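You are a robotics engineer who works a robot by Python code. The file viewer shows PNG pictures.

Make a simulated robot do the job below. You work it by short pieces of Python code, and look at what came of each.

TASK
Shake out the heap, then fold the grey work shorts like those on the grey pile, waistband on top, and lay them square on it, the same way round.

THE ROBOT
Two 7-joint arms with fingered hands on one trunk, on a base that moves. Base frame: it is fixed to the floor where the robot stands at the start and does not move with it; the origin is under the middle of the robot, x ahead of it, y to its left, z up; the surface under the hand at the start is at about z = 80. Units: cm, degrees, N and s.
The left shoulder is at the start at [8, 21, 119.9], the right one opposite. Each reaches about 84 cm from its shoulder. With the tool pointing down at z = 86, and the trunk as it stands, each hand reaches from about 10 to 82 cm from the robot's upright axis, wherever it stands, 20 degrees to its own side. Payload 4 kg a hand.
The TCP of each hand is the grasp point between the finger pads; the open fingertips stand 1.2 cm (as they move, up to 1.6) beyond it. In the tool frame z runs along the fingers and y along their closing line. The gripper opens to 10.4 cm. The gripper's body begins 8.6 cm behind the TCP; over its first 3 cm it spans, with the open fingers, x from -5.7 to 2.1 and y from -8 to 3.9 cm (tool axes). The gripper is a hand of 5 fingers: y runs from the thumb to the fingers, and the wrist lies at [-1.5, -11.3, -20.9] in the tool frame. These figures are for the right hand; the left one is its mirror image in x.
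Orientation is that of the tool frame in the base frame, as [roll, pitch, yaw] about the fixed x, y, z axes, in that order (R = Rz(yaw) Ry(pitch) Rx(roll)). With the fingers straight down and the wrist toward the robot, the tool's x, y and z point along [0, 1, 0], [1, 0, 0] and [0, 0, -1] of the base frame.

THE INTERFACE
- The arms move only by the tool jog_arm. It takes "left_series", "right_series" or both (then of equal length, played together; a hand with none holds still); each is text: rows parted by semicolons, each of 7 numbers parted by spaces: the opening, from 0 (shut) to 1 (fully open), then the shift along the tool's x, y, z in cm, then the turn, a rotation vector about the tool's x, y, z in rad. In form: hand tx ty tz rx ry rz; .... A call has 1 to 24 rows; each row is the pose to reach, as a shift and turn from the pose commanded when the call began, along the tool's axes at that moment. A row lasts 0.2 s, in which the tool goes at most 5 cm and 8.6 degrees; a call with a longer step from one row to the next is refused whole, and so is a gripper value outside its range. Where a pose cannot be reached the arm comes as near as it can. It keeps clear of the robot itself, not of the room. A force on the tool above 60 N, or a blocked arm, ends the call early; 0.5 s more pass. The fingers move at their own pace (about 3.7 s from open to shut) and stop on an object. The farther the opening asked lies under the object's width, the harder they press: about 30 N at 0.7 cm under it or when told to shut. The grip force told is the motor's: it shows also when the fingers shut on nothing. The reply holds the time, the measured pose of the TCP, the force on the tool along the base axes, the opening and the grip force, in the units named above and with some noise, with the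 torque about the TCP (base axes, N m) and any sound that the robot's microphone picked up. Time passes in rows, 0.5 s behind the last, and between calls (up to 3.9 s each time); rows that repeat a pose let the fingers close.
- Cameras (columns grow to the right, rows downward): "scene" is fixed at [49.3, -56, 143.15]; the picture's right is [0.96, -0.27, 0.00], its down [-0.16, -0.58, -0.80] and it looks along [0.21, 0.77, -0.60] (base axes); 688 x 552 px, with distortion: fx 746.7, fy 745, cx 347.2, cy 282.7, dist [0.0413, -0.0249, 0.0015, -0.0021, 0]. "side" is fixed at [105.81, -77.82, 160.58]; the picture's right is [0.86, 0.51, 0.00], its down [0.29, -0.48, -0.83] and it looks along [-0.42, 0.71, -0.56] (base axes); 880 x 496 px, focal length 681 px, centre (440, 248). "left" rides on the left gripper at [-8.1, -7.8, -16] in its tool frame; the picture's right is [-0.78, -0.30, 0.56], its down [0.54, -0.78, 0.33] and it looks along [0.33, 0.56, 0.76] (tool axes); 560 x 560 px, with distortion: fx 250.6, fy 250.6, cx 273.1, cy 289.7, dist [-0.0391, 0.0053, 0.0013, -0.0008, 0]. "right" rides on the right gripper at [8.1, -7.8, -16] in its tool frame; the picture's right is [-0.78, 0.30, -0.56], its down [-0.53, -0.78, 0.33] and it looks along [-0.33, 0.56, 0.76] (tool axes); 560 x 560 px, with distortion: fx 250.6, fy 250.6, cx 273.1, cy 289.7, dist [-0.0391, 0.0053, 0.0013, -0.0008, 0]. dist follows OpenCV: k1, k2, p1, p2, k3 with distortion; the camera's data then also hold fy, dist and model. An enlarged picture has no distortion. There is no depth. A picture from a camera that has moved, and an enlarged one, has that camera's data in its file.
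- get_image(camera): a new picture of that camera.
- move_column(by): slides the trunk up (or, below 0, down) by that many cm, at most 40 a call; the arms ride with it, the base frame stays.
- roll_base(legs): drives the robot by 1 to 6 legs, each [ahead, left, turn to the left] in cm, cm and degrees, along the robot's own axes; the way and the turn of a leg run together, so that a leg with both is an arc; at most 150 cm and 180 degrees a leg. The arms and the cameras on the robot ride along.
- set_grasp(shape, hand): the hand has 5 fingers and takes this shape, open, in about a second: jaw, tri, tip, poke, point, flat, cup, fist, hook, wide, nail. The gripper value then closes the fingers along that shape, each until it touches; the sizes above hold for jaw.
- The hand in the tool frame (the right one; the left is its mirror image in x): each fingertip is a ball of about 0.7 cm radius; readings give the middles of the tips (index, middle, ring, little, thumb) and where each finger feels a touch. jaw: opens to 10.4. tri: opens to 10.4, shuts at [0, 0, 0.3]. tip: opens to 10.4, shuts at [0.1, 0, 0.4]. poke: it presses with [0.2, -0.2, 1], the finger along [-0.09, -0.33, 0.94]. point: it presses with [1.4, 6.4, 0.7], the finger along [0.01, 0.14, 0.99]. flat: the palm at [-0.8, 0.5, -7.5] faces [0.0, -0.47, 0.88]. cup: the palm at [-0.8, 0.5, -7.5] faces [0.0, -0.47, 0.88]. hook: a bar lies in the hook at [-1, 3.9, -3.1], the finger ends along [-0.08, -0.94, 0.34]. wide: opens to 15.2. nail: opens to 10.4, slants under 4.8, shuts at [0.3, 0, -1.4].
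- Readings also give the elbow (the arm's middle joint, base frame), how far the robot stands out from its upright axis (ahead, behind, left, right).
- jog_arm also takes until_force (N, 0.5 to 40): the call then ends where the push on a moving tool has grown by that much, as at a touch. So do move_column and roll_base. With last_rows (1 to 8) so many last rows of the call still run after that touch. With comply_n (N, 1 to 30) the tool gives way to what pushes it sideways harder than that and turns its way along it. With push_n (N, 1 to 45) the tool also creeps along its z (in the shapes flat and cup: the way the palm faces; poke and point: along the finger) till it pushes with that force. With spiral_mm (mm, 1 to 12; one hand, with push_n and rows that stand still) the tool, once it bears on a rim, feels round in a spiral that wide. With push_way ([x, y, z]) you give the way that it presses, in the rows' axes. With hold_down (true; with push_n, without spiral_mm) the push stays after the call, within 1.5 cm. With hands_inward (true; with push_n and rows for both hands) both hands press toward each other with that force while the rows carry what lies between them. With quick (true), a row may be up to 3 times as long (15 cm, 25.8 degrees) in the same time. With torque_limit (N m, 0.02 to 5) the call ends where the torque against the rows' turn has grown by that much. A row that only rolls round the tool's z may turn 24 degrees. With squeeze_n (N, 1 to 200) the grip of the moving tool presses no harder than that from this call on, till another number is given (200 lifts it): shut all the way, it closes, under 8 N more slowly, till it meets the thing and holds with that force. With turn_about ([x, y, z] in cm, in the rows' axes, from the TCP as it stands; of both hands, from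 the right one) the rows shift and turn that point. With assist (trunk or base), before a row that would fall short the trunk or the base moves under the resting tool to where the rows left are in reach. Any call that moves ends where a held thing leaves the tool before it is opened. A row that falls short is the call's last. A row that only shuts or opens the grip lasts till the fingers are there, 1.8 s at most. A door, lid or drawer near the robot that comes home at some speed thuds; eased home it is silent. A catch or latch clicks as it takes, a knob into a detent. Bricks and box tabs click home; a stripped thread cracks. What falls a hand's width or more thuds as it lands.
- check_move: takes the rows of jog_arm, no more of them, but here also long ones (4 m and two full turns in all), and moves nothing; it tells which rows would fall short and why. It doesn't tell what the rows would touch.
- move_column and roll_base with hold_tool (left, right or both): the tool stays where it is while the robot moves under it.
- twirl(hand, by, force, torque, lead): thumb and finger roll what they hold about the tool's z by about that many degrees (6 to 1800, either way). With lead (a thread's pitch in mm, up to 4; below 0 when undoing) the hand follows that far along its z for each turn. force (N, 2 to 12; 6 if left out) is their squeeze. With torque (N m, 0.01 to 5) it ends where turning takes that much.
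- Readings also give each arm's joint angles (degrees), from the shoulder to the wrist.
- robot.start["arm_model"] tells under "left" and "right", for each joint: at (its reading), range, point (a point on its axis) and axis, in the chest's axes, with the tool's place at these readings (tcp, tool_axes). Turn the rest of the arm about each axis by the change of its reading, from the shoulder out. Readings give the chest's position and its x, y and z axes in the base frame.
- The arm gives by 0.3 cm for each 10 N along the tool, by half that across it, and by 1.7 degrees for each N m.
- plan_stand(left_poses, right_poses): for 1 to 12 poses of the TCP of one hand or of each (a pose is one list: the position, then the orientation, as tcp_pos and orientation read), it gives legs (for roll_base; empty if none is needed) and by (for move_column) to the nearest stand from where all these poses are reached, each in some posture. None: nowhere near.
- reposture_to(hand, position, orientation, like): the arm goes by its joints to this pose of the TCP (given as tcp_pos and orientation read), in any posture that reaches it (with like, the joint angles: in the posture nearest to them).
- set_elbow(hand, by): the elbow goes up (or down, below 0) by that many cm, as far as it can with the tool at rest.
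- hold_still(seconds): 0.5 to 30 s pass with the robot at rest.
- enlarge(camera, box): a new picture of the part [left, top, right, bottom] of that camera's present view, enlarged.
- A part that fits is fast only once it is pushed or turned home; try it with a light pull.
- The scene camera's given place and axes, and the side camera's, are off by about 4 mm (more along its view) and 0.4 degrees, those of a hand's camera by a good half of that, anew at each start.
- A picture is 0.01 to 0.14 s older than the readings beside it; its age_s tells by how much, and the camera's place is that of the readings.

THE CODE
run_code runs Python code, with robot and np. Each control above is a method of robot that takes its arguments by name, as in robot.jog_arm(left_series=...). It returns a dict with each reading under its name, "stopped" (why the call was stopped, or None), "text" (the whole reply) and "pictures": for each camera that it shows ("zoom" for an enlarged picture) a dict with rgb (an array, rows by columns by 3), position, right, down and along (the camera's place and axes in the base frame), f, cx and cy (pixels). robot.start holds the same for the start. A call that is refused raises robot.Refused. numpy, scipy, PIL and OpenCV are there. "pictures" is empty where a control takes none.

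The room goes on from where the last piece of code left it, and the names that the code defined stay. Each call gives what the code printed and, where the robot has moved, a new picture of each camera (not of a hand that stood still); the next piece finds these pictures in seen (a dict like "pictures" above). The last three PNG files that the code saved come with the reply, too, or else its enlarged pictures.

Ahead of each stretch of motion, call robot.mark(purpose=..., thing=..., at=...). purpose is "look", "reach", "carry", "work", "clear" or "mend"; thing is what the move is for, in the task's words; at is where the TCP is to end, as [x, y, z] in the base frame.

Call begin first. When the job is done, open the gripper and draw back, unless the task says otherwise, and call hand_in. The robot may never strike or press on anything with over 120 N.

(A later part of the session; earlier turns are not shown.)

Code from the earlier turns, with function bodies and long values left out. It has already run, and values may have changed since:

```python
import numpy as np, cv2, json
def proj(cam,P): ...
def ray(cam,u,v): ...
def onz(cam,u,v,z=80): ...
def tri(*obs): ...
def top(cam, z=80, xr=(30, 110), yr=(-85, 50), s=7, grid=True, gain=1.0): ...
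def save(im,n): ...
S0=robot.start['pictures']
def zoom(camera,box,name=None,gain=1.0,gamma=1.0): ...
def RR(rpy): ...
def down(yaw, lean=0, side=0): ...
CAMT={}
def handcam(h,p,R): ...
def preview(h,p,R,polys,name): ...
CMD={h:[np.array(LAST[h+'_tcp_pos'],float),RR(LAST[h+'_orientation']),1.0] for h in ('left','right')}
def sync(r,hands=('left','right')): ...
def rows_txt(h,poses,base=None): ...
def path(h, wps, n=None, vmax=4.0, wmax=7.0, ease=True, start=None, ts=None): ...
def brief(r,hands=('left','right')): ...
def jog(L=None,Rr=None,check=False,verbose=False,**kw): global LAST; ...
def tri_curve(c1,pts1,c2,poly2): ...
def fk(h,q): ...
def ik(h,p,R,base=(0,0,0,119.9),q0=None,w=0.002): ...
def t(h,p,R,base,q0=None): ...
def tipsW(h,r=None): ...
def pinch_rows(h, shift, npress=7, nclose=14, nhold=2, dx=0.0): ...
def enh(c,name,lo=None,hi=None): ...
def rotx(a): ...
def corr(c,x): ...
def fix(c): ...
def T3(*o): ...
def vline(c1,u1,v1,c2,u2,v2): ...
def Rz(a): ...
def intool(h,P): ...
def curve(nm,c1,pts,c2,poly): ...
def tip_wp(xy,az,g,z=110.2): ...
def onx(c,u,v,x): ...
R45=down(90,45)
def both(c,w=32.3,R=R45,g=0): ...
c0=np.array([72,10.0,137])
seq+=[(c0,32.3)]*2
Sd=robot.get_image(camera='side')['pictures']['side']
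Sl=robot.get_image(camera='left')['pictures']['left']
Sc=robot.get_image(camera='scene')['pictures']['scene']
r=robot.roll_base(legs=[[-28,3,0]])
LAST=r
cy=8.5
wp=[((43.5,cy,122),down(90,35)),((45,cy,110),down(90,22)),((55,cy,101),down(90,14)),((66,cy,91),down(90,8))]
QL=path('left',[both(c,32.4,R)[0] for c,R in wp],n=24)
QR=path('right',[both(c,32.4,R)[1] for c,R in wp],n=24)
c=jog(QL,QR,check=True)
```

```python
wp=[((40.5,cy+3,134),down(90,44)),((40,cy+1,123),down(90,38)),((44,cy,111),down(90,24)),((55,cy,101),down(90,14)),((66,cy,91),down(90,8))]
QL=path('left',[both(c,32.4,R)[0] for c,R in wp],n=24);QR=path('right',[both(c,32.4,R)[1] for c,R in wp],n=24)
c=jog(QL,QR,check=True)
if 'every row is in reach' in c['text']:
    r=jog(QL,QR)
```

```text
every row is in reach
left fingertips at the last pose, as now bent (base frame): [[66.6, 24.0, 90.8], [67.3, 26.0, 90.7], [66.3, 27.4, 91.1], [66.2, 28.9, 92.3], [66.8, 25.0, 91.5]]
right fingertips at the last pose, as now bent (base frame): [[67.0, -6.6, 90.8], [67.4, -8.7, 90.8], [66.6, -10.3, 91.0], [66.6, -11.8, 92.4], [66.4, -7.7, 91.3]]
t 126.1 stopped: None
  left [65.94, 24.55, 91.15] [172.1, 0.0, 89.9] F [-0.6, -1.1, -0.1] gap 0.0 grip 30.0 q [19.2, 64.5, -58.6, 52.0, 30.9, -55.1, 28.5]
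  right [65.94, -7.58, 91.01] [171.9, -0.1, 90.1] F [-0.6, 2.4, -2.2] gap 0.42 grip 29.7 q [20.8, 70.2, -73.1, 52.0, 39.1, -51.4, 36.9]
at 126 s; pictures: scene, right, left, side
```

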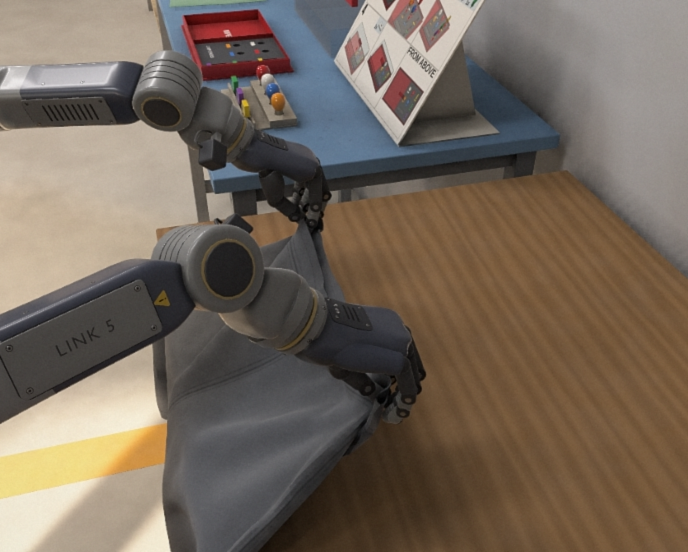

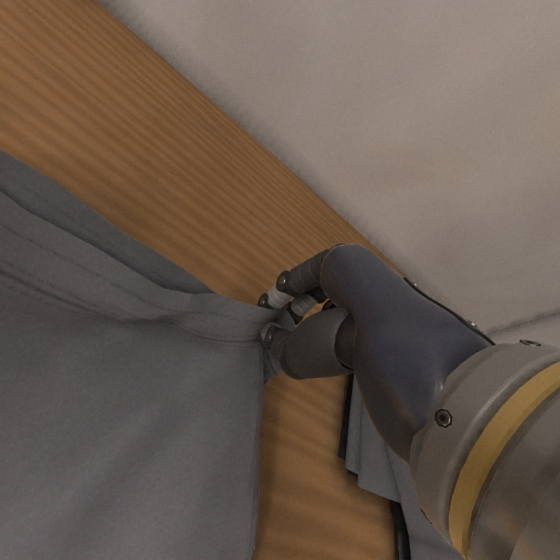

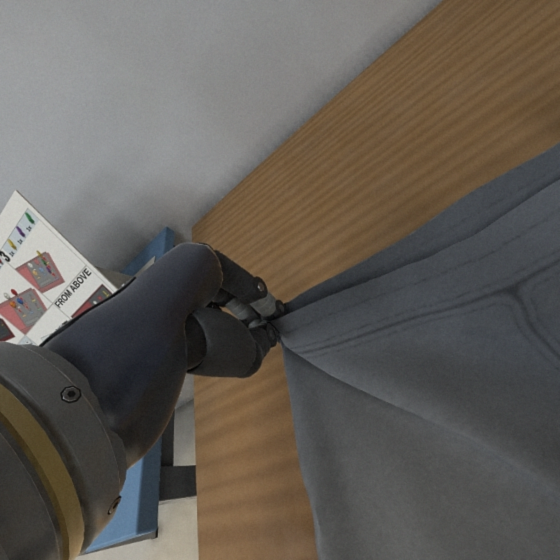

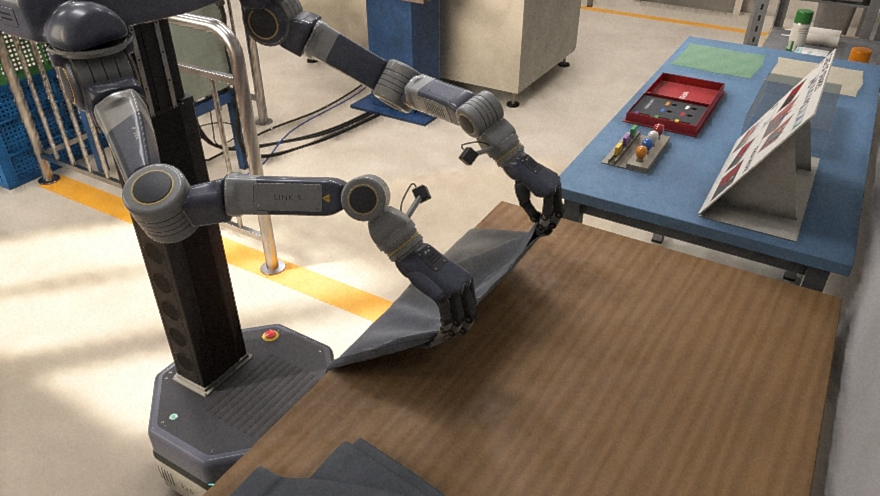

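```python
print(LAST['left_fingertips'])
r=robot.roll_base(legs=[[29,0,0]]); LAST=r
sync(r); brief(r); print(r['robot x, y, heading'],r['chest position'])
Sd=robot.get_image(camera='side')['pictures']['side']
save(top(fix(Sd),80.5,(35,110),(-35,50),10,gain=1.7),'a.png')
```

```text
[[-0.82, 0.48, 0.26], [1.31, 1.19, 0.5], [2.64, 0.25, 0.02], [4.16, 0.4, -1.13], [0.14, 0.63, -0.31]]
t 132.2 stopped: None
  left [94.52, 24.27, 91.1] [172.0, 0.0, 89.8] F [0.2, -0.9, 0.1] gap 0.0 grip 30.0 q [19.2, 64.4, -58.6, 52.1, 30.7, -55.0, 28.7]
  right [94.45, -7.89, 90.98] [171.9, -0.1, 89.9] F [-2.4, 3.6, -2.7] gap 0.42 grip 30.2 q [20.8, 70.2, -73.1, 51.9, 39.0, -51.4, 36.9]
[21.02, 8.54, -0.1] [21.17, 7.75, 119.94]
at 132 s; pictures: scene, right, left, side, a.png
```

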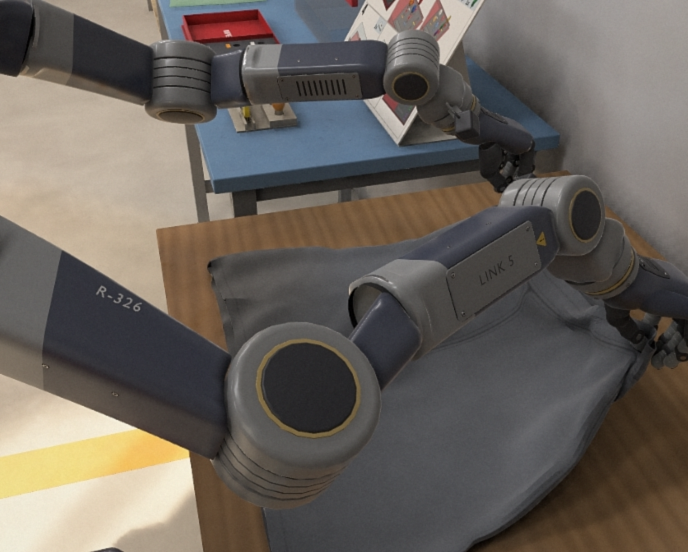

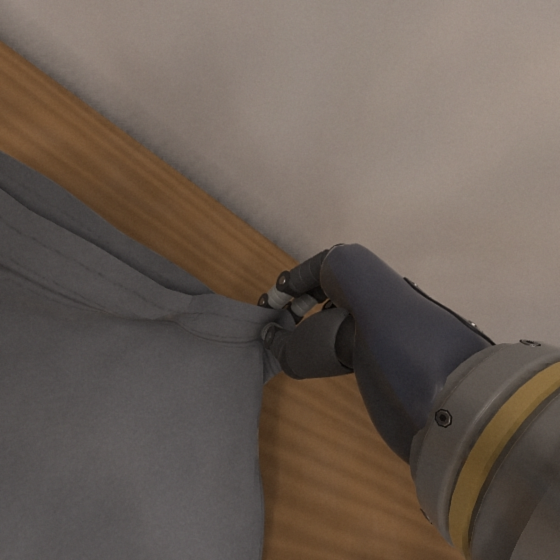

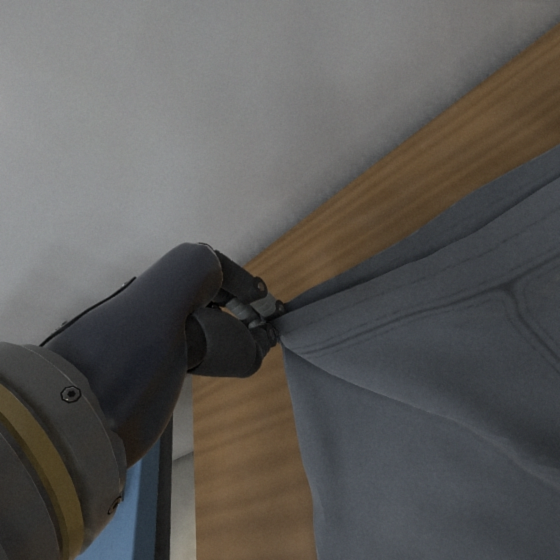

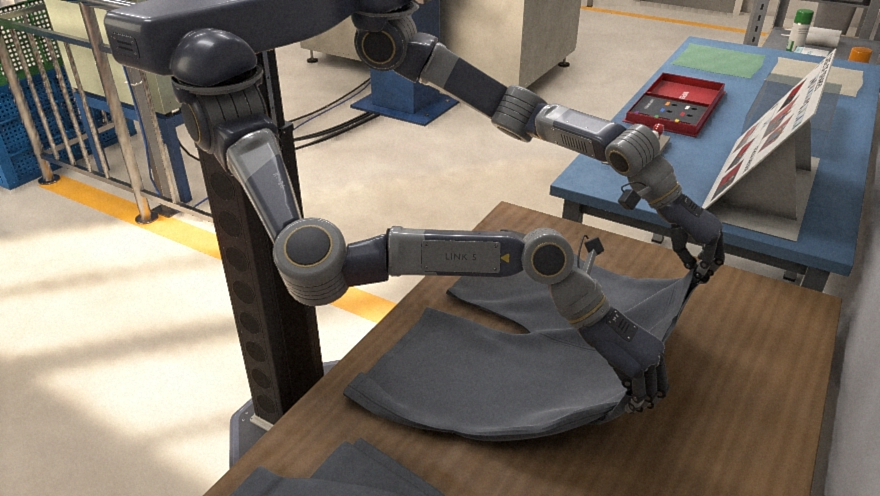

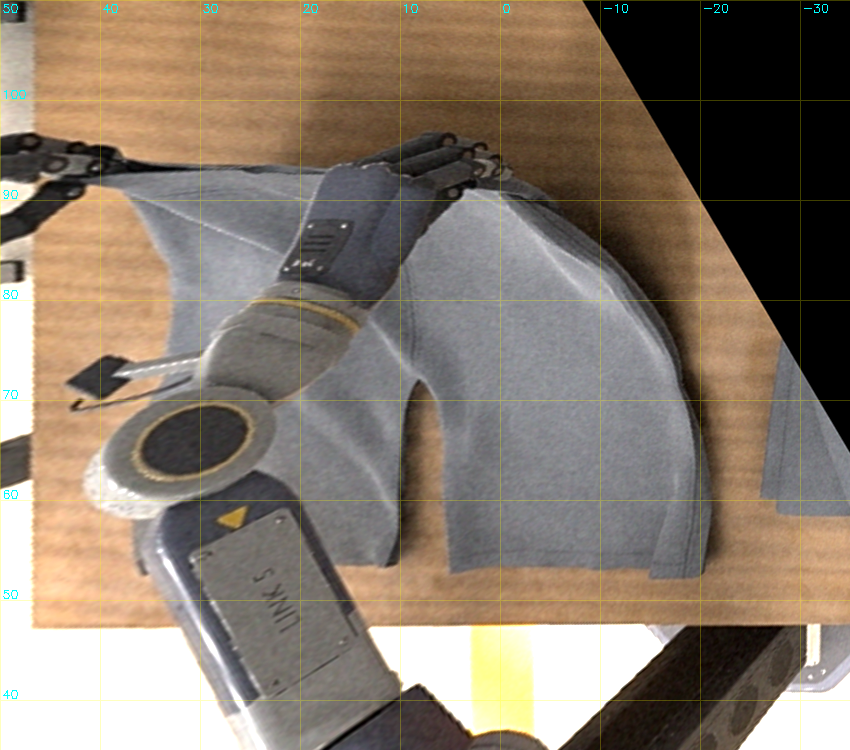

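```python
Z7=zoom('side',[335,350,495,450]);enh(Z7,'a.png')
Z8=zoom('scene',[190,230,370,370]);enh(Z8,'b.png')
Z9=zoom('side',[470,350,680,460]);enh(Z9,'c.png')
```

```text
at 132 s; pictures: a.png, b.png, c.png
```

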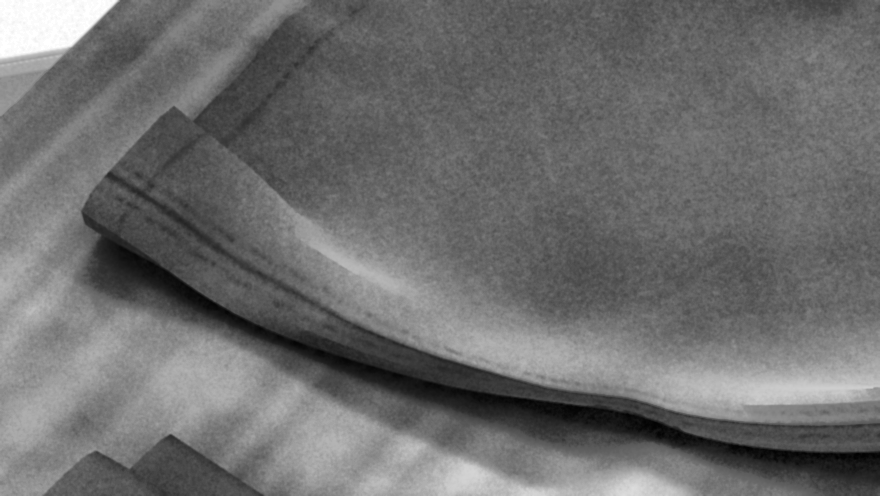

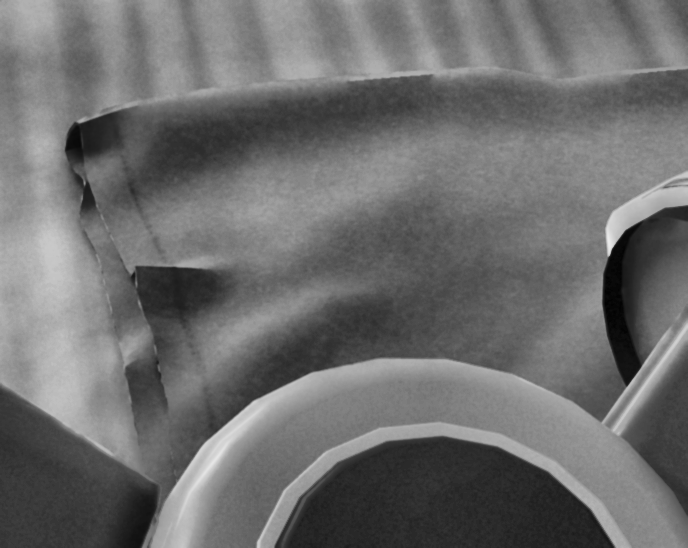

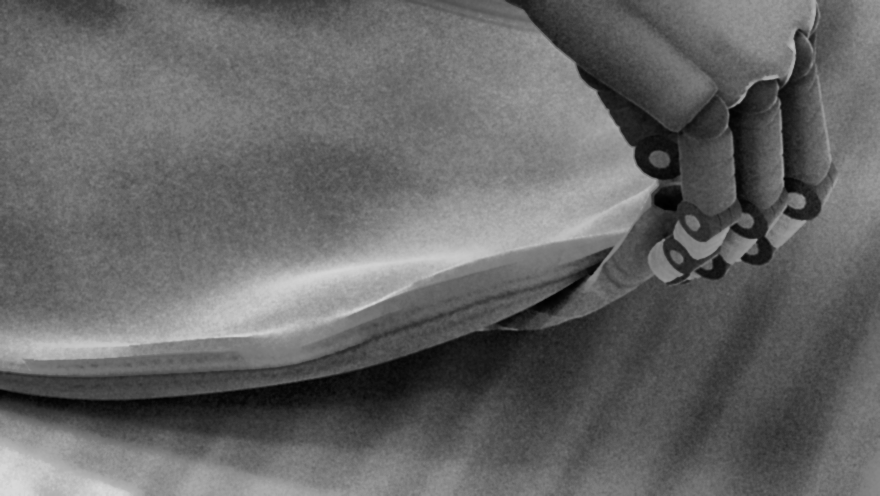

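```python
cy=(CMD['left'][0][1]+CMD['right'][0][1])/2;print(cy)
wp=[((96.2,cy,86),down(90,4)),((96.8,cy,82.0),down(90,0))]
QL=path('left',[both(c,32.6,R)[0] for c,R in wp],n=7);QR=path('right',[both(c,32.6,R)[1] for c,R in wp],n=7)
c=jog(QL,QR,check=True)
if 'every row is in reach' in c['text']:
    r=jog(QL,QR)
    Z9=zoom('side',[520,260,740,470]);enh(Z9,'c.png')
```

```text
8.19
every row is in reach
left fingertips at the last pose, as now bent (base frame): [[97.4, 23.8, 81.7], [98.1, 25.9, 81.5], [97.1, 27.3, 82.0], [97.2, 28.8, 83.2], [97.6, 24.8, 82.3]]
right fingertips at the last pose, as now bent (base frame): [[97.8, -7.0, 81.7], [98.1, -9.1, 81.7], [97.4, -10.7, 82.0], [97.6, -12.2, 83.4], [97.2, -8.1, 82.3]]
t 134.4 stopped: None
  left [96.92, 24.4, 82.02] [-179.8, 0.0, 89.9] F [1.7, -3.5, 0.6] gap 0.0 grip 29.7 q [3.5, 68.8, -52.6, 15.2, 41.2, -42.0, 12.9]
  right [96.96, -8.0, 81.92] [179.8, 0.0, 90.2] F [-0.3, 3.5, -1.5] gap 0.42 grip 30.6 q [3.1, 70.2, -65.6, 14.6, 52.1, -40.1, 15.5]
at 134 s; pictures: scene, right, left, side, c.png
```

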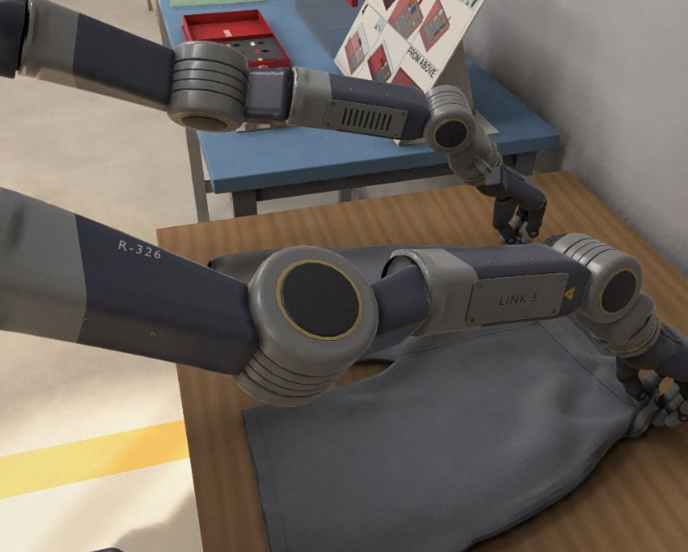

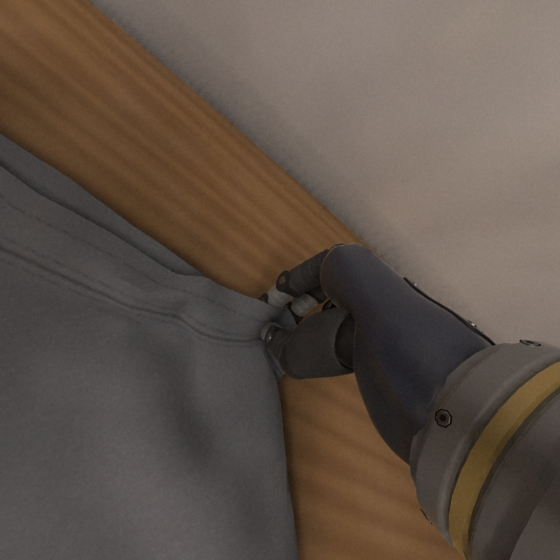

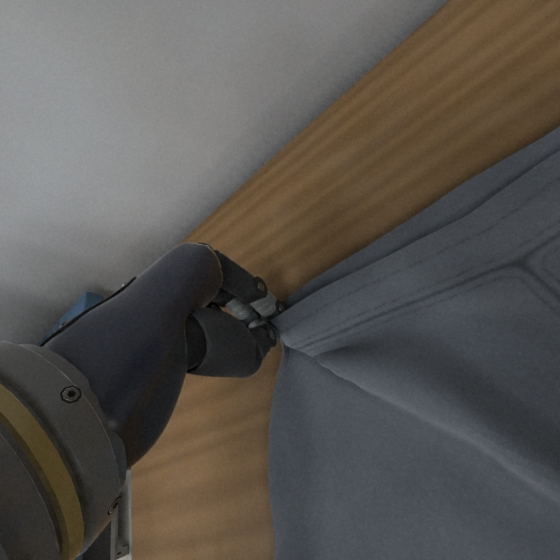

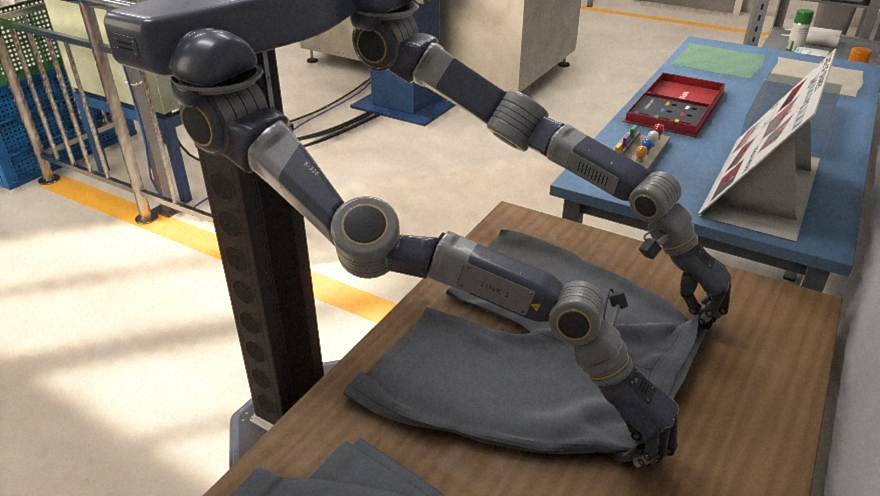

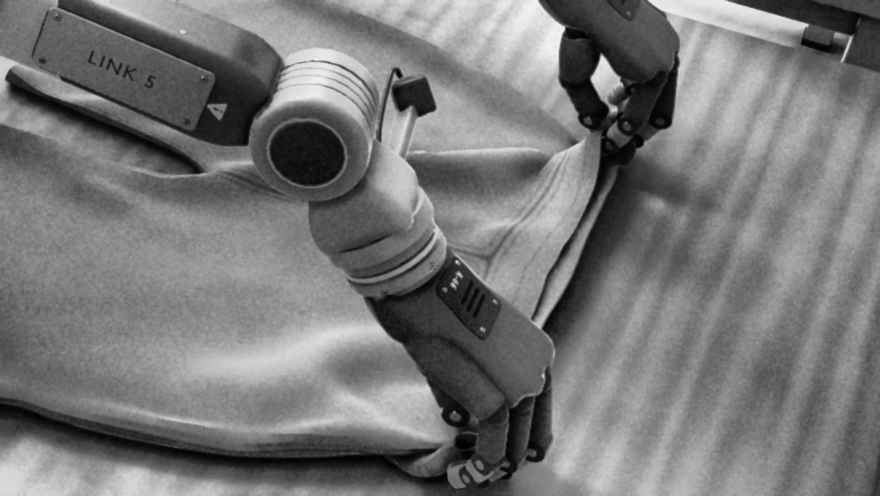

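```python
seq=[((97.3,cy,82.1),2,0.13),((97.9,cy,82.3),5,0.26),((98.4,cy,83.0),8,0.38),((98.6,cy,85),9,0.45),((98,cy,88.5),9,0.5),((96.5,cy,92),8,0.55),((95,cy,94.5),7,0.55),((94.3,cy,95.5),6,0.55)]
QL=[both(c,32.6,down(90,l),g)[0] for c,l,g in seq];QR=[both(c,32.6,down(90,l),g)[1] for c,l,g in seq]
c=jog(QL,QR,check=True)
if 'every row is in reach' in c['text']:
    robot.mark(purpose='clear',thing='grey work shorts (laid flat)',at=[94.3,-8.1,95.5])
    r=jog(QL,QR)
    Sd=robot.get_image(camera='side')['pictures']['side']
    save(top(fix(Sd),80.5,(40,110),(-35,50),10,gain=1.7),'a.png')
    Sc=robot.get_image(camera='scene')['pictures']['scene']
    save(top(fix(Sc),80.5,(40,110),(-35,50),10,gain=1.7),'b.png')
    Z9=zoom('side',[520,260,740,480]);enh(Z9,'c.png')
```

```text
every row is in reach
left fingertips at the last pose, as now bent (base frame): [[94.9, 23.8, 95.3], [95.6, 25.9, 95.1], [94.6, 27.3, 95.5], [94.5, 28.8, 96.7], [95.1, 24.8, 95.9]]
right fingertips at the last pose, as now bent (base frame): [[95.4, -7.0, 95.3], [95.7, -9.1, 95.3], [94.9, -10.7, 95.5], [95.0, -12.2, 96.9], [94.7, -8.1, 95.8]]
t 137.1 stopped: None
  left [94.35, 24.64, 95.52] [173.9, -0.1, 89.8] F [1.3, -1.2, 1.2] gap 5.58 grip 0.0 q [19.2, 69.3, -56.6, 53.0, 34.6, -61.8, 26.4]
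  right [94.37, -7.99, 95.6] [174.1, -0.1, 90.1] F [1.1, 1.5, 0.1] gap 5.55 grip 0.0 q [20.4, 75.3, -70.5, 52.2, 44.4, -58.1, 33.2]
at 137 s; pictures: scene, right, left, side, a.png, b.png, c.png
```

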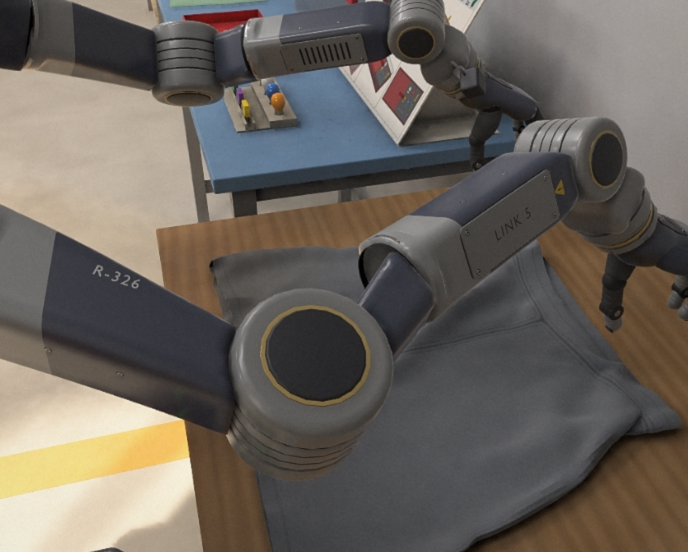

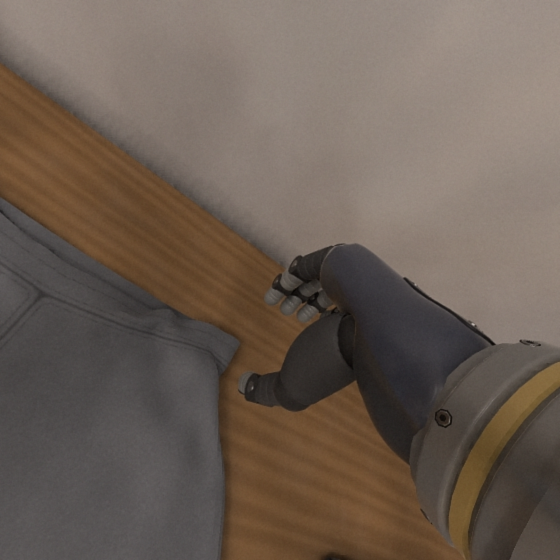

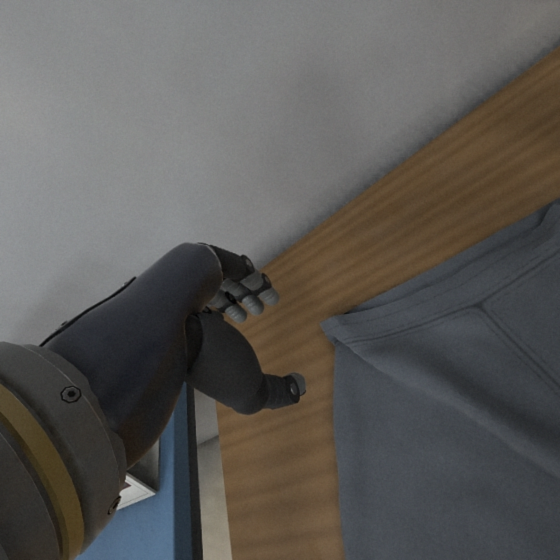

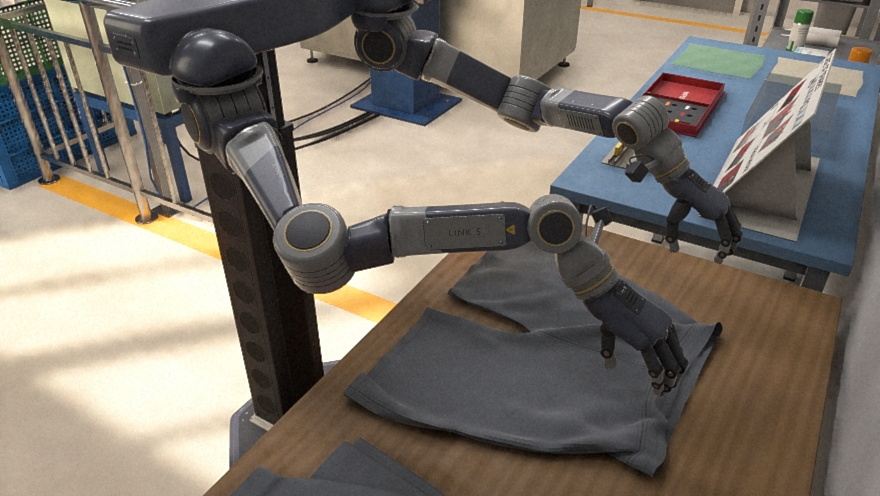

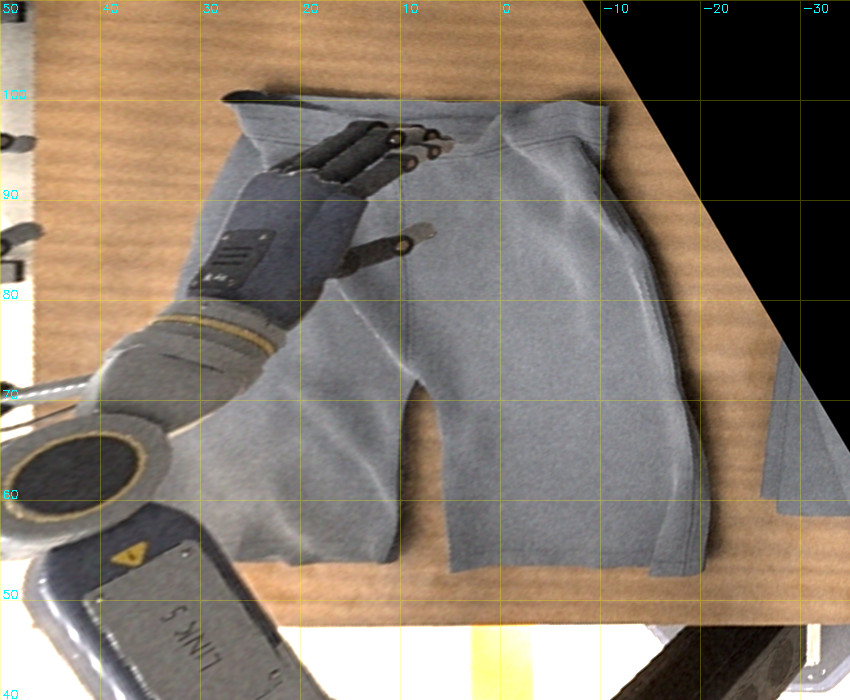

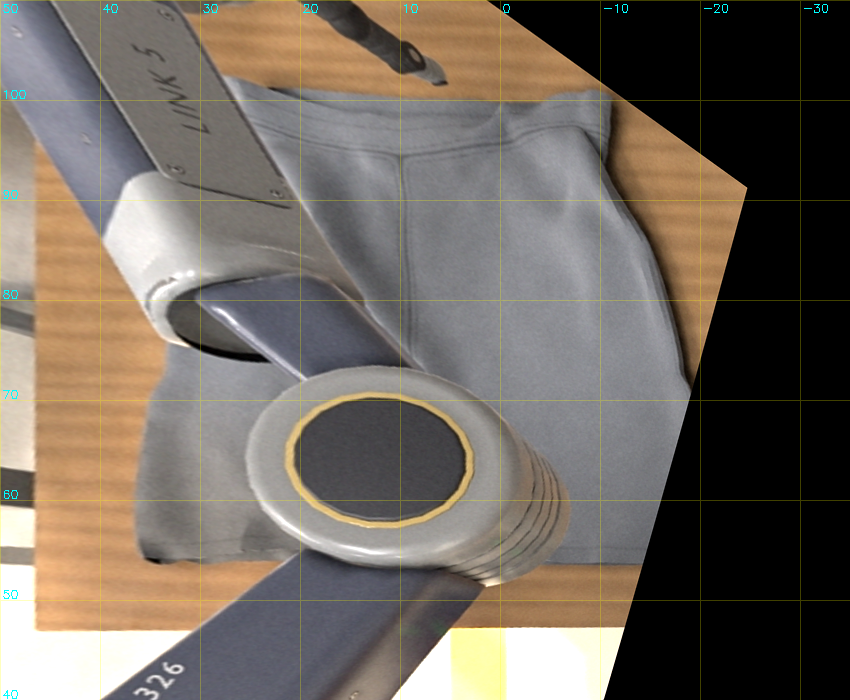

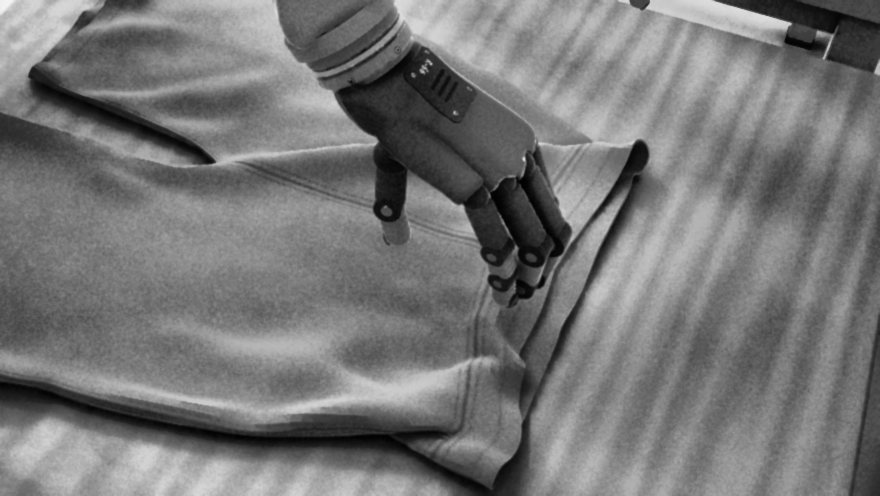

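```python
FLAT_side=Sd;FLAT_scene=Sc
def segd(a,b,c,d):
    t=np.linspace(0,1,9)[:,None];P=a+(b-a)*t;Q=c+(d-c)*t
    return np.min(np.linalg.norm(P[:,None]-Q[None],axis=2))
def links(h,p,R,pts):
    cam=np.array(p)+R.apply(CAMT[h]['position'])
    return [(pts[1],pts[3],6),(pts[3],pts[5],5.5),(pts[5],np.array(p)+R.apply([0,0,-3]),5),(cam,cam,3)]
qR0=[20,50,-50,60,30,-60,30];qL0=[15,30,-30,90,20,-70,10]
def evalbase(b,poses,verbose=False,seedL=qL0,seedR=qR0):
    qL,qR=seedL,seedR;worst=0;cl=99
    for (pL,RL_),(pR,RR_) in poses:
        qL,eL,aL=ik('left',pL,RL_,b,qL);qR,eR,aR=ik('right',pR,RR_,b,qR)
        LL=links('left',pL,RL_,aL);LR=links('right',pR,RR_,aR)
        c=min(segd(x[0],x[1],y[0],y[1])-x[2]-y[2] for x in LL for y in LR)
        col=(np.array([b[0],b[1],30.]),np.array([b[0],b[1],b[3]+10]))
        c2=min(segd(x[0],x[1],*col)-x[2]-9 for x in LL[1:]+LR[1:])
        worst=max(worst,eL,eR);cl=min(cl,c,c2)
        if verbose: print(' L',np.round(pL),qL.round(0),'%.1f'%eL,aL[3].round(0),' R',np.round(pR),qR.round(0),'%.1f'%eR,aR[3].round(0),'clear %.1f col %.1f'%(c,c2))
    return round(worst,1),round(cl,1)
def foldposes(yL,yR,fr):
    out=[]
    for f in fr:
        a=np.pi*f
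        out.append((((56.5,8.1-26.6*np.cos(a),81.5+20*np.sin(a)),down(yL)),((95,8.1-16.6*np.cos(a),81.5+12.5*np.sin(a)),down(yR))))
    return out
import time;t0=time.time()
for b in [(30,-8,45,118),(30,-5,60,118),(32,-5,75,118),(32,0,60,118),(32,-12,60,118),(32,0,80,118)]:
    for yL,yR in [(170,150)]:
        print(b,yL,yR);evalbase(b,foldposes(yL,yR,[0,.5,1]),True)
print(time.time()-t0)
```

```text
(30, -8, 45, 118) 170 150
 L [ 56. -18.  82.] [ -78.   65.  -69.   39.   39. -115.  146.] 0.0 [ 44.  -1. 105.]  R [95. -9. 82.] [ 75.  34. -42.  80.  49. -80. -45.] 0.0 [ 63. -26.  92.] clear -5.7 col 1.3
 L [ 56.   8. 102.] [ -20.  107.  -95.   99.   88. -115.  149.] 0.0 [ 46.  26. 127.]  R [95.  8. 94.] [ 50.  53. -41.  81.  47. -84. -15.] 0.0 [ 73. -21.  99.] clear 4.0 col 9.8
 L [56. 35. 82.] [  14.   93. -128.   94.   56.  -72.  131.] 0.0 [ 35.  39. 121.]  R [95. 25. 82.] [ 24.  55. -44.  46.  41. -55. -10.] 0.0 [ 73. -10. 100.] clear 15.4 col 24.8
(30, -5, 60, 118) 170 150
 L [ 56. -18.  82.] [-101.   65.  -36.   23.    6. -109.  131.] 0.0 [ 36.  -4. 104.]  R [95. -9. 82.] [ 94.  30. -28.  81.  47. -90. -59.] 0.0 [ 63. -17.  91.] clear -2.5 col -8.0
 L [ 56.   8. 102.] [-105.   59.   35.   88.  -81. -115.   51.] 0.0 [ 32.  -6. 101.]  R [95.  8. 94.] [ 72.  44. -30.  91.  45. -95. -25.] 0.0 [ 71. -14.  95.] clear -5.4 col -10.9
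 L [56. 35. 82.] [-78.  36.  54.  83. -54. -77.  42.] 0.0 [31.  6. 93.]  R [95. 25. 82.] [ 50.  41. -37.  68.  34. -66. -17.] 0.0 [71. -7. 94.] clear 15.4 col -3.8
(32, -5, 75, 118) 170 150
 L [ 56. -18.  82.] [  48.  -64. -126.   33.  -81.  -98.  110.] 0.0 [ 27. -15. 104.]  R [95. -9. 82.] [107.  28. -12.  82.  42. -99. -70.] 0.0 [ 65. -10.  91.] clear 2.3 col -3.0
 L [ 56.   8. 102.] [  58.  -66. -130.   86.  -89. -102.   47.] 0.0 [ 31. -13. 105.]  R [95.  8. 94.] [  86.   37.  -16.   98.   41. -105.  -35.] 0.0 [70. -7. 93.] clear -8.2 col -7.0
 L [56. 35. 82.] [  91.  -48. -115.   75.  -63.  -66.   35.] 0.0 [34.  1. 97.]  R [95. 25. 82.] [ 67.  30. -25.  81.  29. -75. -25.] 0.0 [68. -2. 91.] clear 11.6 col -5.8
(32, 0, 60, 118) 170 150
 L [ 56. -18.  82.] [  61.  -66. -147.   21.  -59. -103.  125.] 1.5 [ 31.  -6. 104.]  R [95. -9. 82.] [100.  29. -25.  82.  48. -96. -66.] 0.0 [ 64. -13.  91.] clear 0.1 col -8.1
 L [ 56.   8. 102.] [  64.  -61. -140.   87.  -88. -115.   56.] 0.0 [ 31.  -5. 102.]  R [95.  8. 94.] [  78.   40.  -27.   97.   46. -100.  -30.] 0.0 [ 71. -10.  94.] clear -7.7 col -9.6
 L [56. 35. 82.] [  87.  -34. -118.   91.  -57.  -80.   45.] 0.0 [30.  7. 92.]  R [95. 25. 82.] [ 58.  34. -36.  79.  33. -72. -21.] 0.0 [69. -4. 92.] clear 15.4 col -6.9
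(32, -12, 60, 118) 170 150
 L [ 56. -18.  82.] [  52.  -57. -121.   53.  -82. -100.  101.] 0.0 [ 25. -18. 101.]  R [95. -9. 82.] [ 87.  25. -29.  89.  42. -88. -51.] 0.0 [ 63. -22.  90.] clear -3.5 col -5.9
 L [ 56.   8. 102.] [  69.  -65. -125.   97.  -92.  -98.   39.] 0.0 [ 33. -17. 104.]  R [95.  8. 94.] [ 61.  44. -30.  91.  39. -93. -17.] 0.0 [ 73. -17.  95.] clear -0.3 col -9.6
 L [56. 35. 82.] [ 106.  -47. -108.   81.  -60.  -63.   26.] 0.0 [38. -2. 97.]  R [95. 25. 82.] [ 39.  45. -35.  60.  30. -63.  -9.] 0.0 [ 73. -10.  96.] clear 15.4 col -1.2
(32, 0, 80, 118) 170 150
 L [ 56. -18.  82.] [  49.  -66. -147.   20.  -62. -100.  118.] 0.7 [ 29. -10. 104.]  R [95. -9. 82.] [ 107.   34.    8.   73.   34. -106.  -84.] 0.0 [68. -3. 92.] clear 9.8 col -3.7
 L [ 56.   8. 102.] [  60.  -61. -147.   81.  -78. -114.   54.] 0.0 [ 31.  -6. 102.]  R [95.  8. 94.] [  86.   37.    5.   96.   35. -115.  -50.] 0.0 [71.  2. 93.] clear -8.8 col -8.6
 L [56. 35. 82.] [  88.  -40. -131.   75.  -55.  -75.   44.] 0.0 [30.  6. 94.]  R [95. 25. 82.] [ 68.  25.  -4.  86.  26. -83. -40.] 0.0 [64.  6. 90.] clear 7.4 col -7.6
2.0181422233581543
at 137 s; pictures: none, as the robot has not moved
```

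```python
for b in [(26,-5,20,118),(28,-5,30,118),(30,-8,40,118),(30,-14,45,118),(30,-18,55,118),(30,-12,30,118),(30,0,15,125)]:
    for yL,yR in [(15,145)]:
        print(b,yL,yR);evalbase(b,foldposes(yL,yR,[0,.5,1]),True)
```

```text
(26, -5, 20, 118) 15 145
 L [ 56. -18.  82.] [-24.  34. -54.  86.  37. -70. -15.] 0.0 [42. 18. 92.]  R [95. -9. 82.] [ 35.  52. -44.  53.  56. -65. -40.] 0.0 [ 62. -29.  98.] clear 6.5 col 10.8
 L [ 56.   8. 102.] [  11.   47.  -33.  114.   73. -115.  -23.] 0.0 [43. 29. 97.]  R [95.  8. 94.] [ 14.  69. -44.  47.  53. -69. -18.] 0.0 [ 68. -21. 106.] clear 18.8 col 15.9
 L [56. 35. 82.] [  49.   34.  -37.   79.   59. -113.  -93.] 0.0 [30. 32. 92.]  R [95. 25. 82.] [-16.  74. -42.   2.  57. -36. -26.] 2.6 [ 64.  -6. 108.] clear 24.5 col 22.9
(28, -5, 30, 118) 15 145
 L [ 56. -18.  82.] [-33.  36. -54.  83.  40. -69. -17.] 0.0 [41. 18. 93.]  R [95. -9. 82.] [ 55.  44. -47.  69.  53. -70. -38.] 0.0 [ 62. -29.  95.] clear 4.8 col 8.8
 L [ 56.   8. 102.] [   2.   49.  -34.  110.   73. -113.  -25.] 0.0 [42. 30. 97.]  R [95.  8. 94.] [ 32.  61. -45.  67.  50. -76. -12.] 0.0 [ 71. -22. 102.] clear 18.1 col 14.4
 L [56. 35. 82.] [  37.   37.  -39.   75.   61. -110.  -92.] 0.0 [30. 33. 93.]  R [95. 25. 82.] [  1.  66. -45.  22.  50. -46. -14.] 0.0 [ 69.  -7. 105.] clear 24.5 col 23.7
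(30, -8, 40, 118) 15 145
 L [ 56. -18.  82.] [-35.  36. -56.  85.  44. -70. -22.] 0.0 [39. 16. 93.]  R [95. -9. 82.] [ 69.  35. -45.  80.  47. -75. -37.] 0.0 [ 63. -28.  93.] clear 3.2 col 6.5
 L [ 56.   8. 102.] [  -1.   52.  -35.  104.   77. -112.  -32.] 0.0 [39. 28. 98.]  R [95.  8. 94.] [ 43.  55. -43.  78.  44. -81.  -8.] 0.0 [ 73. -22. 100.] clear 18.0 col 15.4
 L [56. 35. 82.] [  27.   45.  -42.   63.   66. -106.  -96.] 0.0 [29. 32. 96.]  R [95. 25. 82.] [ 15.  58. -46.  41.  39. -53.  -3.] 0.0 [ 72. -10. 101.] clear 24.5 col 26.0
(30, -14, 45, 118) 15 145
 L [ 56. -18.  82.] [-27.  33. -56.  89.  48. -75. -32.] 0.0 [35. 13. 92.]  R [95. -9. 82.] [ 69.  34. -46.  82.  44. -74. -31.] 0.0 [ 64. -31.  93.] clear 5.8 col 5.8
 L [ 56.   8. 102.] [   1.   55.  -35.   96.   80. -114.  -43.] 0.0 [ 36.  24. 100.]  R [95.  8. 94.] [ 41.  56. -43.  75.  42. -80.  -3.] 0.0 [ 74. -23. 100.] clear 20.0 col 20.3
 L [56. 35. 82.] [  18.   58.  -43.   41.   70. -103. -108.] 0.0 [ 30.  29. 101.]  R [95. 25. 82.] [ 12.  63. -44.  30.  40. -49.  -2.] 0.0 [ 73. -10. 103.] clear 24.5 col 28.4
(30, -18, 55, 118) 15 145
 L [ 56. -18.  82.] [-30.  35. -54.  85.  54. -78. -42.] 0.0 [31.  9. 93.]  R [95. -9. 82.] [ 76.  30. -41.  85.  40. -76. -32.] 0.0 [ 64. -30.  91.] clear 4.4 col 6.5
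 L [ 56.   8. 102.] [  -6.   61.  -35.   82.   80. -114.  -55.] 0.0 [ 33.  20. 102.]  R [95.  8. 94.] [ 49.  53. -39.  78.  37. -82.  -4.] 0.0 [ 75. -22.  99.] clear 20.0 col 23.2
 L [56. 35. 82.] [  -4.   74.  -43.    2.   72.  -96. -127.] 0.9 [ 34.  23. 109.]  R [95. 25. 82.] [ 21.  60. -40.  34.  34. -51.  -0.] 0.0 [ 73. -11. 102.] clear 24.5 col 27.4
(30, -12, 30, 118) 15 145
 L [ 56. -18.  82.] [-16.  27. -59.  96.  39. -75. -24.] 0.0 [38. 15. 91.]  R [95. -9. 82.] [ 49.  43. -52.  72.  49. -67. -27.] 0.0 [ 65. -34.  95.] clear 9.9 col 5.8
 L [ 56.   8. 102.] [  18.   50.  -37.  111.   83. -115.  -32.] 0.0 [40. 27. 98.]  R [95.  8. 94.] [ 23.  64. -48.  63.  48. -72.  -3.] 0.0 [ 73. -25. 104.] clear 20.0 col 18.6
 L [56. 35. 82.] [  45.   46.  -47.   64.   69. -108. -100.] 0.0 [30. 30. 96.]  R [95. 25. 82.] [-13.  74. -44.   2.  53. -38. -16.] 0.9 [ 69.  -8. 108.] clear 24.5 col 24.8
(30, 0, 15, 125) 15 145
 L [ 56. -18.  82.] [-28.  28. -57.  79.  28. -58.  -7.] 0.0 [45. 21. 98.]  R [95. -9. 82.] [ 36.  44. -46.  52.  57. -60. -49.] 0.0 [ 61. -27. 102.] clear 6.4 col 7.2
 L [ 56.   8. 102.] [  13.   25.  -40.  127.   54. -113.  -26.] 0.0 [41. 29. 97.]  R [95.  8. 94.] [ 17.  57. -47.  58.  50. -66. -19.] 0.0 [ 67. -21. 108.] clear 18.4 col 10.0
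 L [56. 35. 82.] [  52.   12.  -25.   89.   41. -114. -106.] 0.0 [33. 27. 95.]  R [95. 25. 82.] [-20.  67. -39.   2.  59. -33. -32.] 1.3 [ 66.  -4. 112.] clear 24.5 col 12.5
at 137 s; pictures: none, as the robot has not moved
```

```python
def base_now():
    x,y,th=LAST['robot x, y, heading'];return np.array([x,y,th])
def rebase(pose,bfrom,bto):
    # pose as it stands now if the base were moved from bto(now) to bfrom(target)
    p,R,g=pose;d=Rz(bto[2]-bfrom[2]);return (d.apply(np.array(p,float)-[bfrom[0],bfrom[1],0])+[bto[0],bto[1],0],d*R,g)
def foldseq(yL0,yL1,yR0,yR1,fr):
    L=[];Rr=[]
    for f in fr:
        a=np.pi*f
        L.append(((56.5,8.1-26.6*np.cos(a),81.5+20*np.sin(a)),down(yL0+(yL1-yL0)*f),0))
        Rr.append(((95.3,8.1-16.6*np.cos(a),81.5+12.5*np.sin(a)),down(yR0+(yR1-yR0)*f),0))
    return L,Rr
bn=base_now();print(bn)
for b in [(30,-6,35),(30,-8,35),(31,-4,38),(30,-4,28),(31,-9,40)]:
    L,Rr=foldseq(15,20,160,160,np.linspace(0,1,9))
    L=[((56.5,-18.5,93),L[0][1],0.5)]+L;Rr=[((95.3,-8.5,93),Rr[0][1],0.5)]+Rr
    print(b);c=robot.check_move(left_series=rows_txt('left',[rebase(q,b,bn) for q in L]),right_series=rows_txt('right',[rebase(q,b,bn) for q in Rr]))
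    print('\n'.join(l for l in c['text'].split('\n') if 'fingertips' not in l))
print(onz(fix(S0['side']),551,190,80),onz(fix(S0['side']),850,268,80))
```

```text
[21.02  8.54 -0.1 ]
(30, -6, 35)
every row is in reach
(30, -8, 35)
every row is in reach
(31, -4, 38)
every row is in reach
(30, -4, 28)
every row is in reach
(31, -9, 40)
every row is in reach
[54.74028982 58.12882362 80.        ] [118.85130874  58.70421067  80.        ]
at 137 s; pictures: scene, side
```

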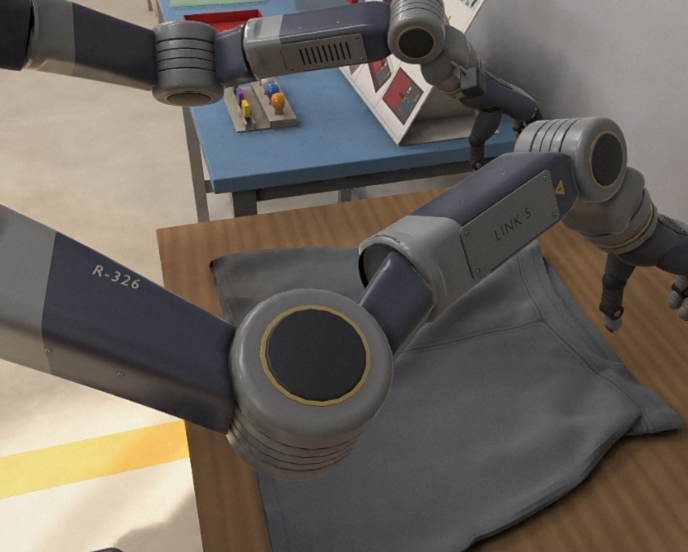

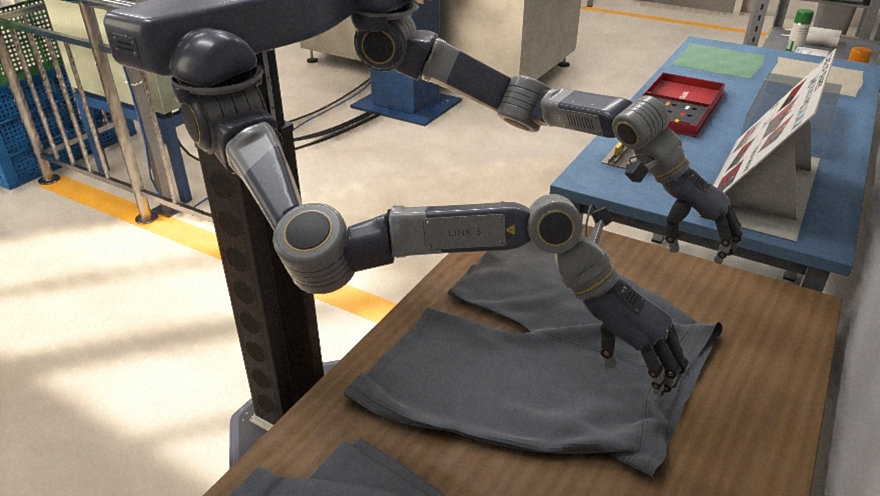

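```python
robot.mark(purpose='reach',thing='right side seam of the grey work shorts (hem and waist)',at=[56.5,-19,90])
QL=path('left',[((54,6,97),down(25),0.55)])
c=jog(QL,None,check=True)
if 'every row is in reach' in c['text']:
    r=jog(QL,None)
    Sd=robot.get_image(camera='side')['pictures']['side']
    def leg_to(b):
        bn=base_now();d=Rz(-bn[2]).apply([b[0]-bn[0],b[1]-bn[1],0]);th=np.radians(b[2]-bn[2])
        if abs(th)>1e-3:
            A=np.array([[np.sin(th),-(1-np.cos(th))],[1-np.cos(th),np.sin(th)]])/th; d=np.linalg.solve(A,d[:2])
        return [round(float(d[0]),1),round(float(d[1]),1),round(float(b[2]-bn[2]),1)]
    print(leg_to((30,-5,33)))
```

```text
every row is in reach
left fingertips at the last pose, as now bent (base frame): [[55.0, 2.7, 96.6], [56.6, 3.3, 96.6], [58.0, 4.0, 97.0], [59.6, 4.5, 98.2], [52.5, 9.5, 96.7]]
t 140.6 stopped: None
  left [54.02, 6.07, 97.0] [-179.9, 0.2, 25.0] F [1.5, 0.3, -0.3] gap 5.58 grip 0.0 q [29.5, 52.8, -73.1, 124.1, 54.4, -86.2, 13.9]
  right [94.36, -8.01, 95.58] [174.1, -0.1, 90.2] F [1.0, 1.7, -0.4] gap 5.55 grip 0.0 q [20.3, 75.3, -70.5, 51.9, 44.5, -57.9, 33.1]
[4.8, -15.7, 33.1]
at 141 s; pictures: scene, left, side
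```

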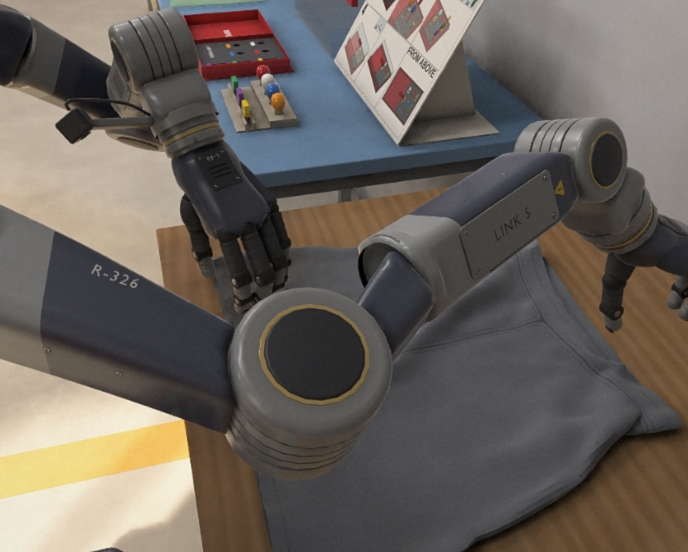

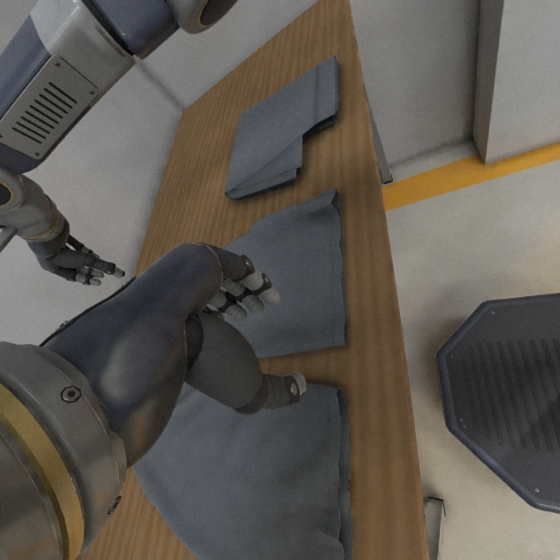

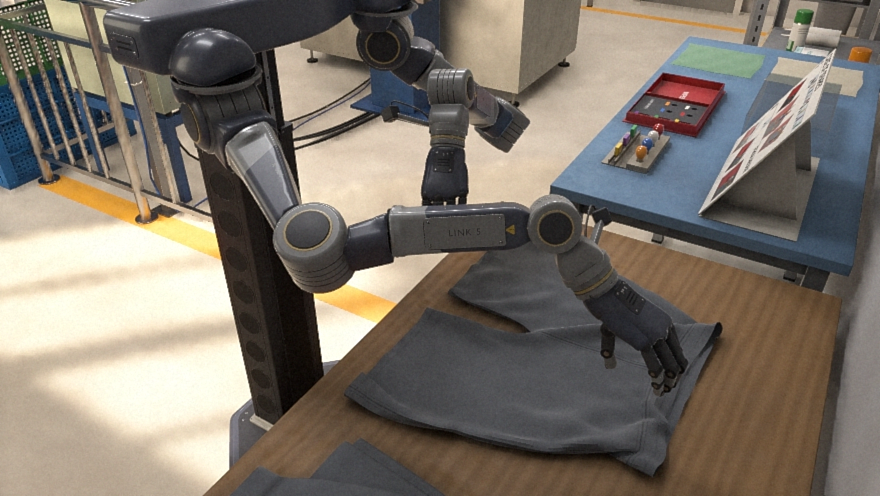

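```python
HL=robot.get_image(camera='left')['pictures']['left']
print('leg',onz(HL,435,498,0))
HLz=zoom('left',[270,170,380,280],'a.png',2.0)
save(top(HL,80.5,(40,110),(-35,50),10,gain=1.7),'b.png')
r=robot.roll_base(legs=[leg_to((30,-5,33))],hold_tool='both'); LAST=r
sync(r); brief(r); print(r['robot x, y, heading'],r['chest position'])
```

```text
leg [52.19687548 41.30164742  0.        ]
t 145.8 stopped: None
  left [53.96, 5.96, 97.06] [179.9, -0.2, 24.5] F [1.7, 1.2, -1.1] gap 5.58 grip 0.1 q [26.0, 54.6, -73.4, 122.3, 73.1, -84.2, -12.2]
  right [94.08, -8.51, 95.51] [174.1, 0.0, 89.7] F [-0.7, 0.4, -2.3] gap 5.55 grip 0.1 q [67.5, 63.6, -78.2, 102.5, 28.7, -83.6, 58.3]
[29.8, -5.71, 32.8] [29.74, -5.59, 119.93]
at 146 s; pictures: scene, right, side, a.png, b.png
```

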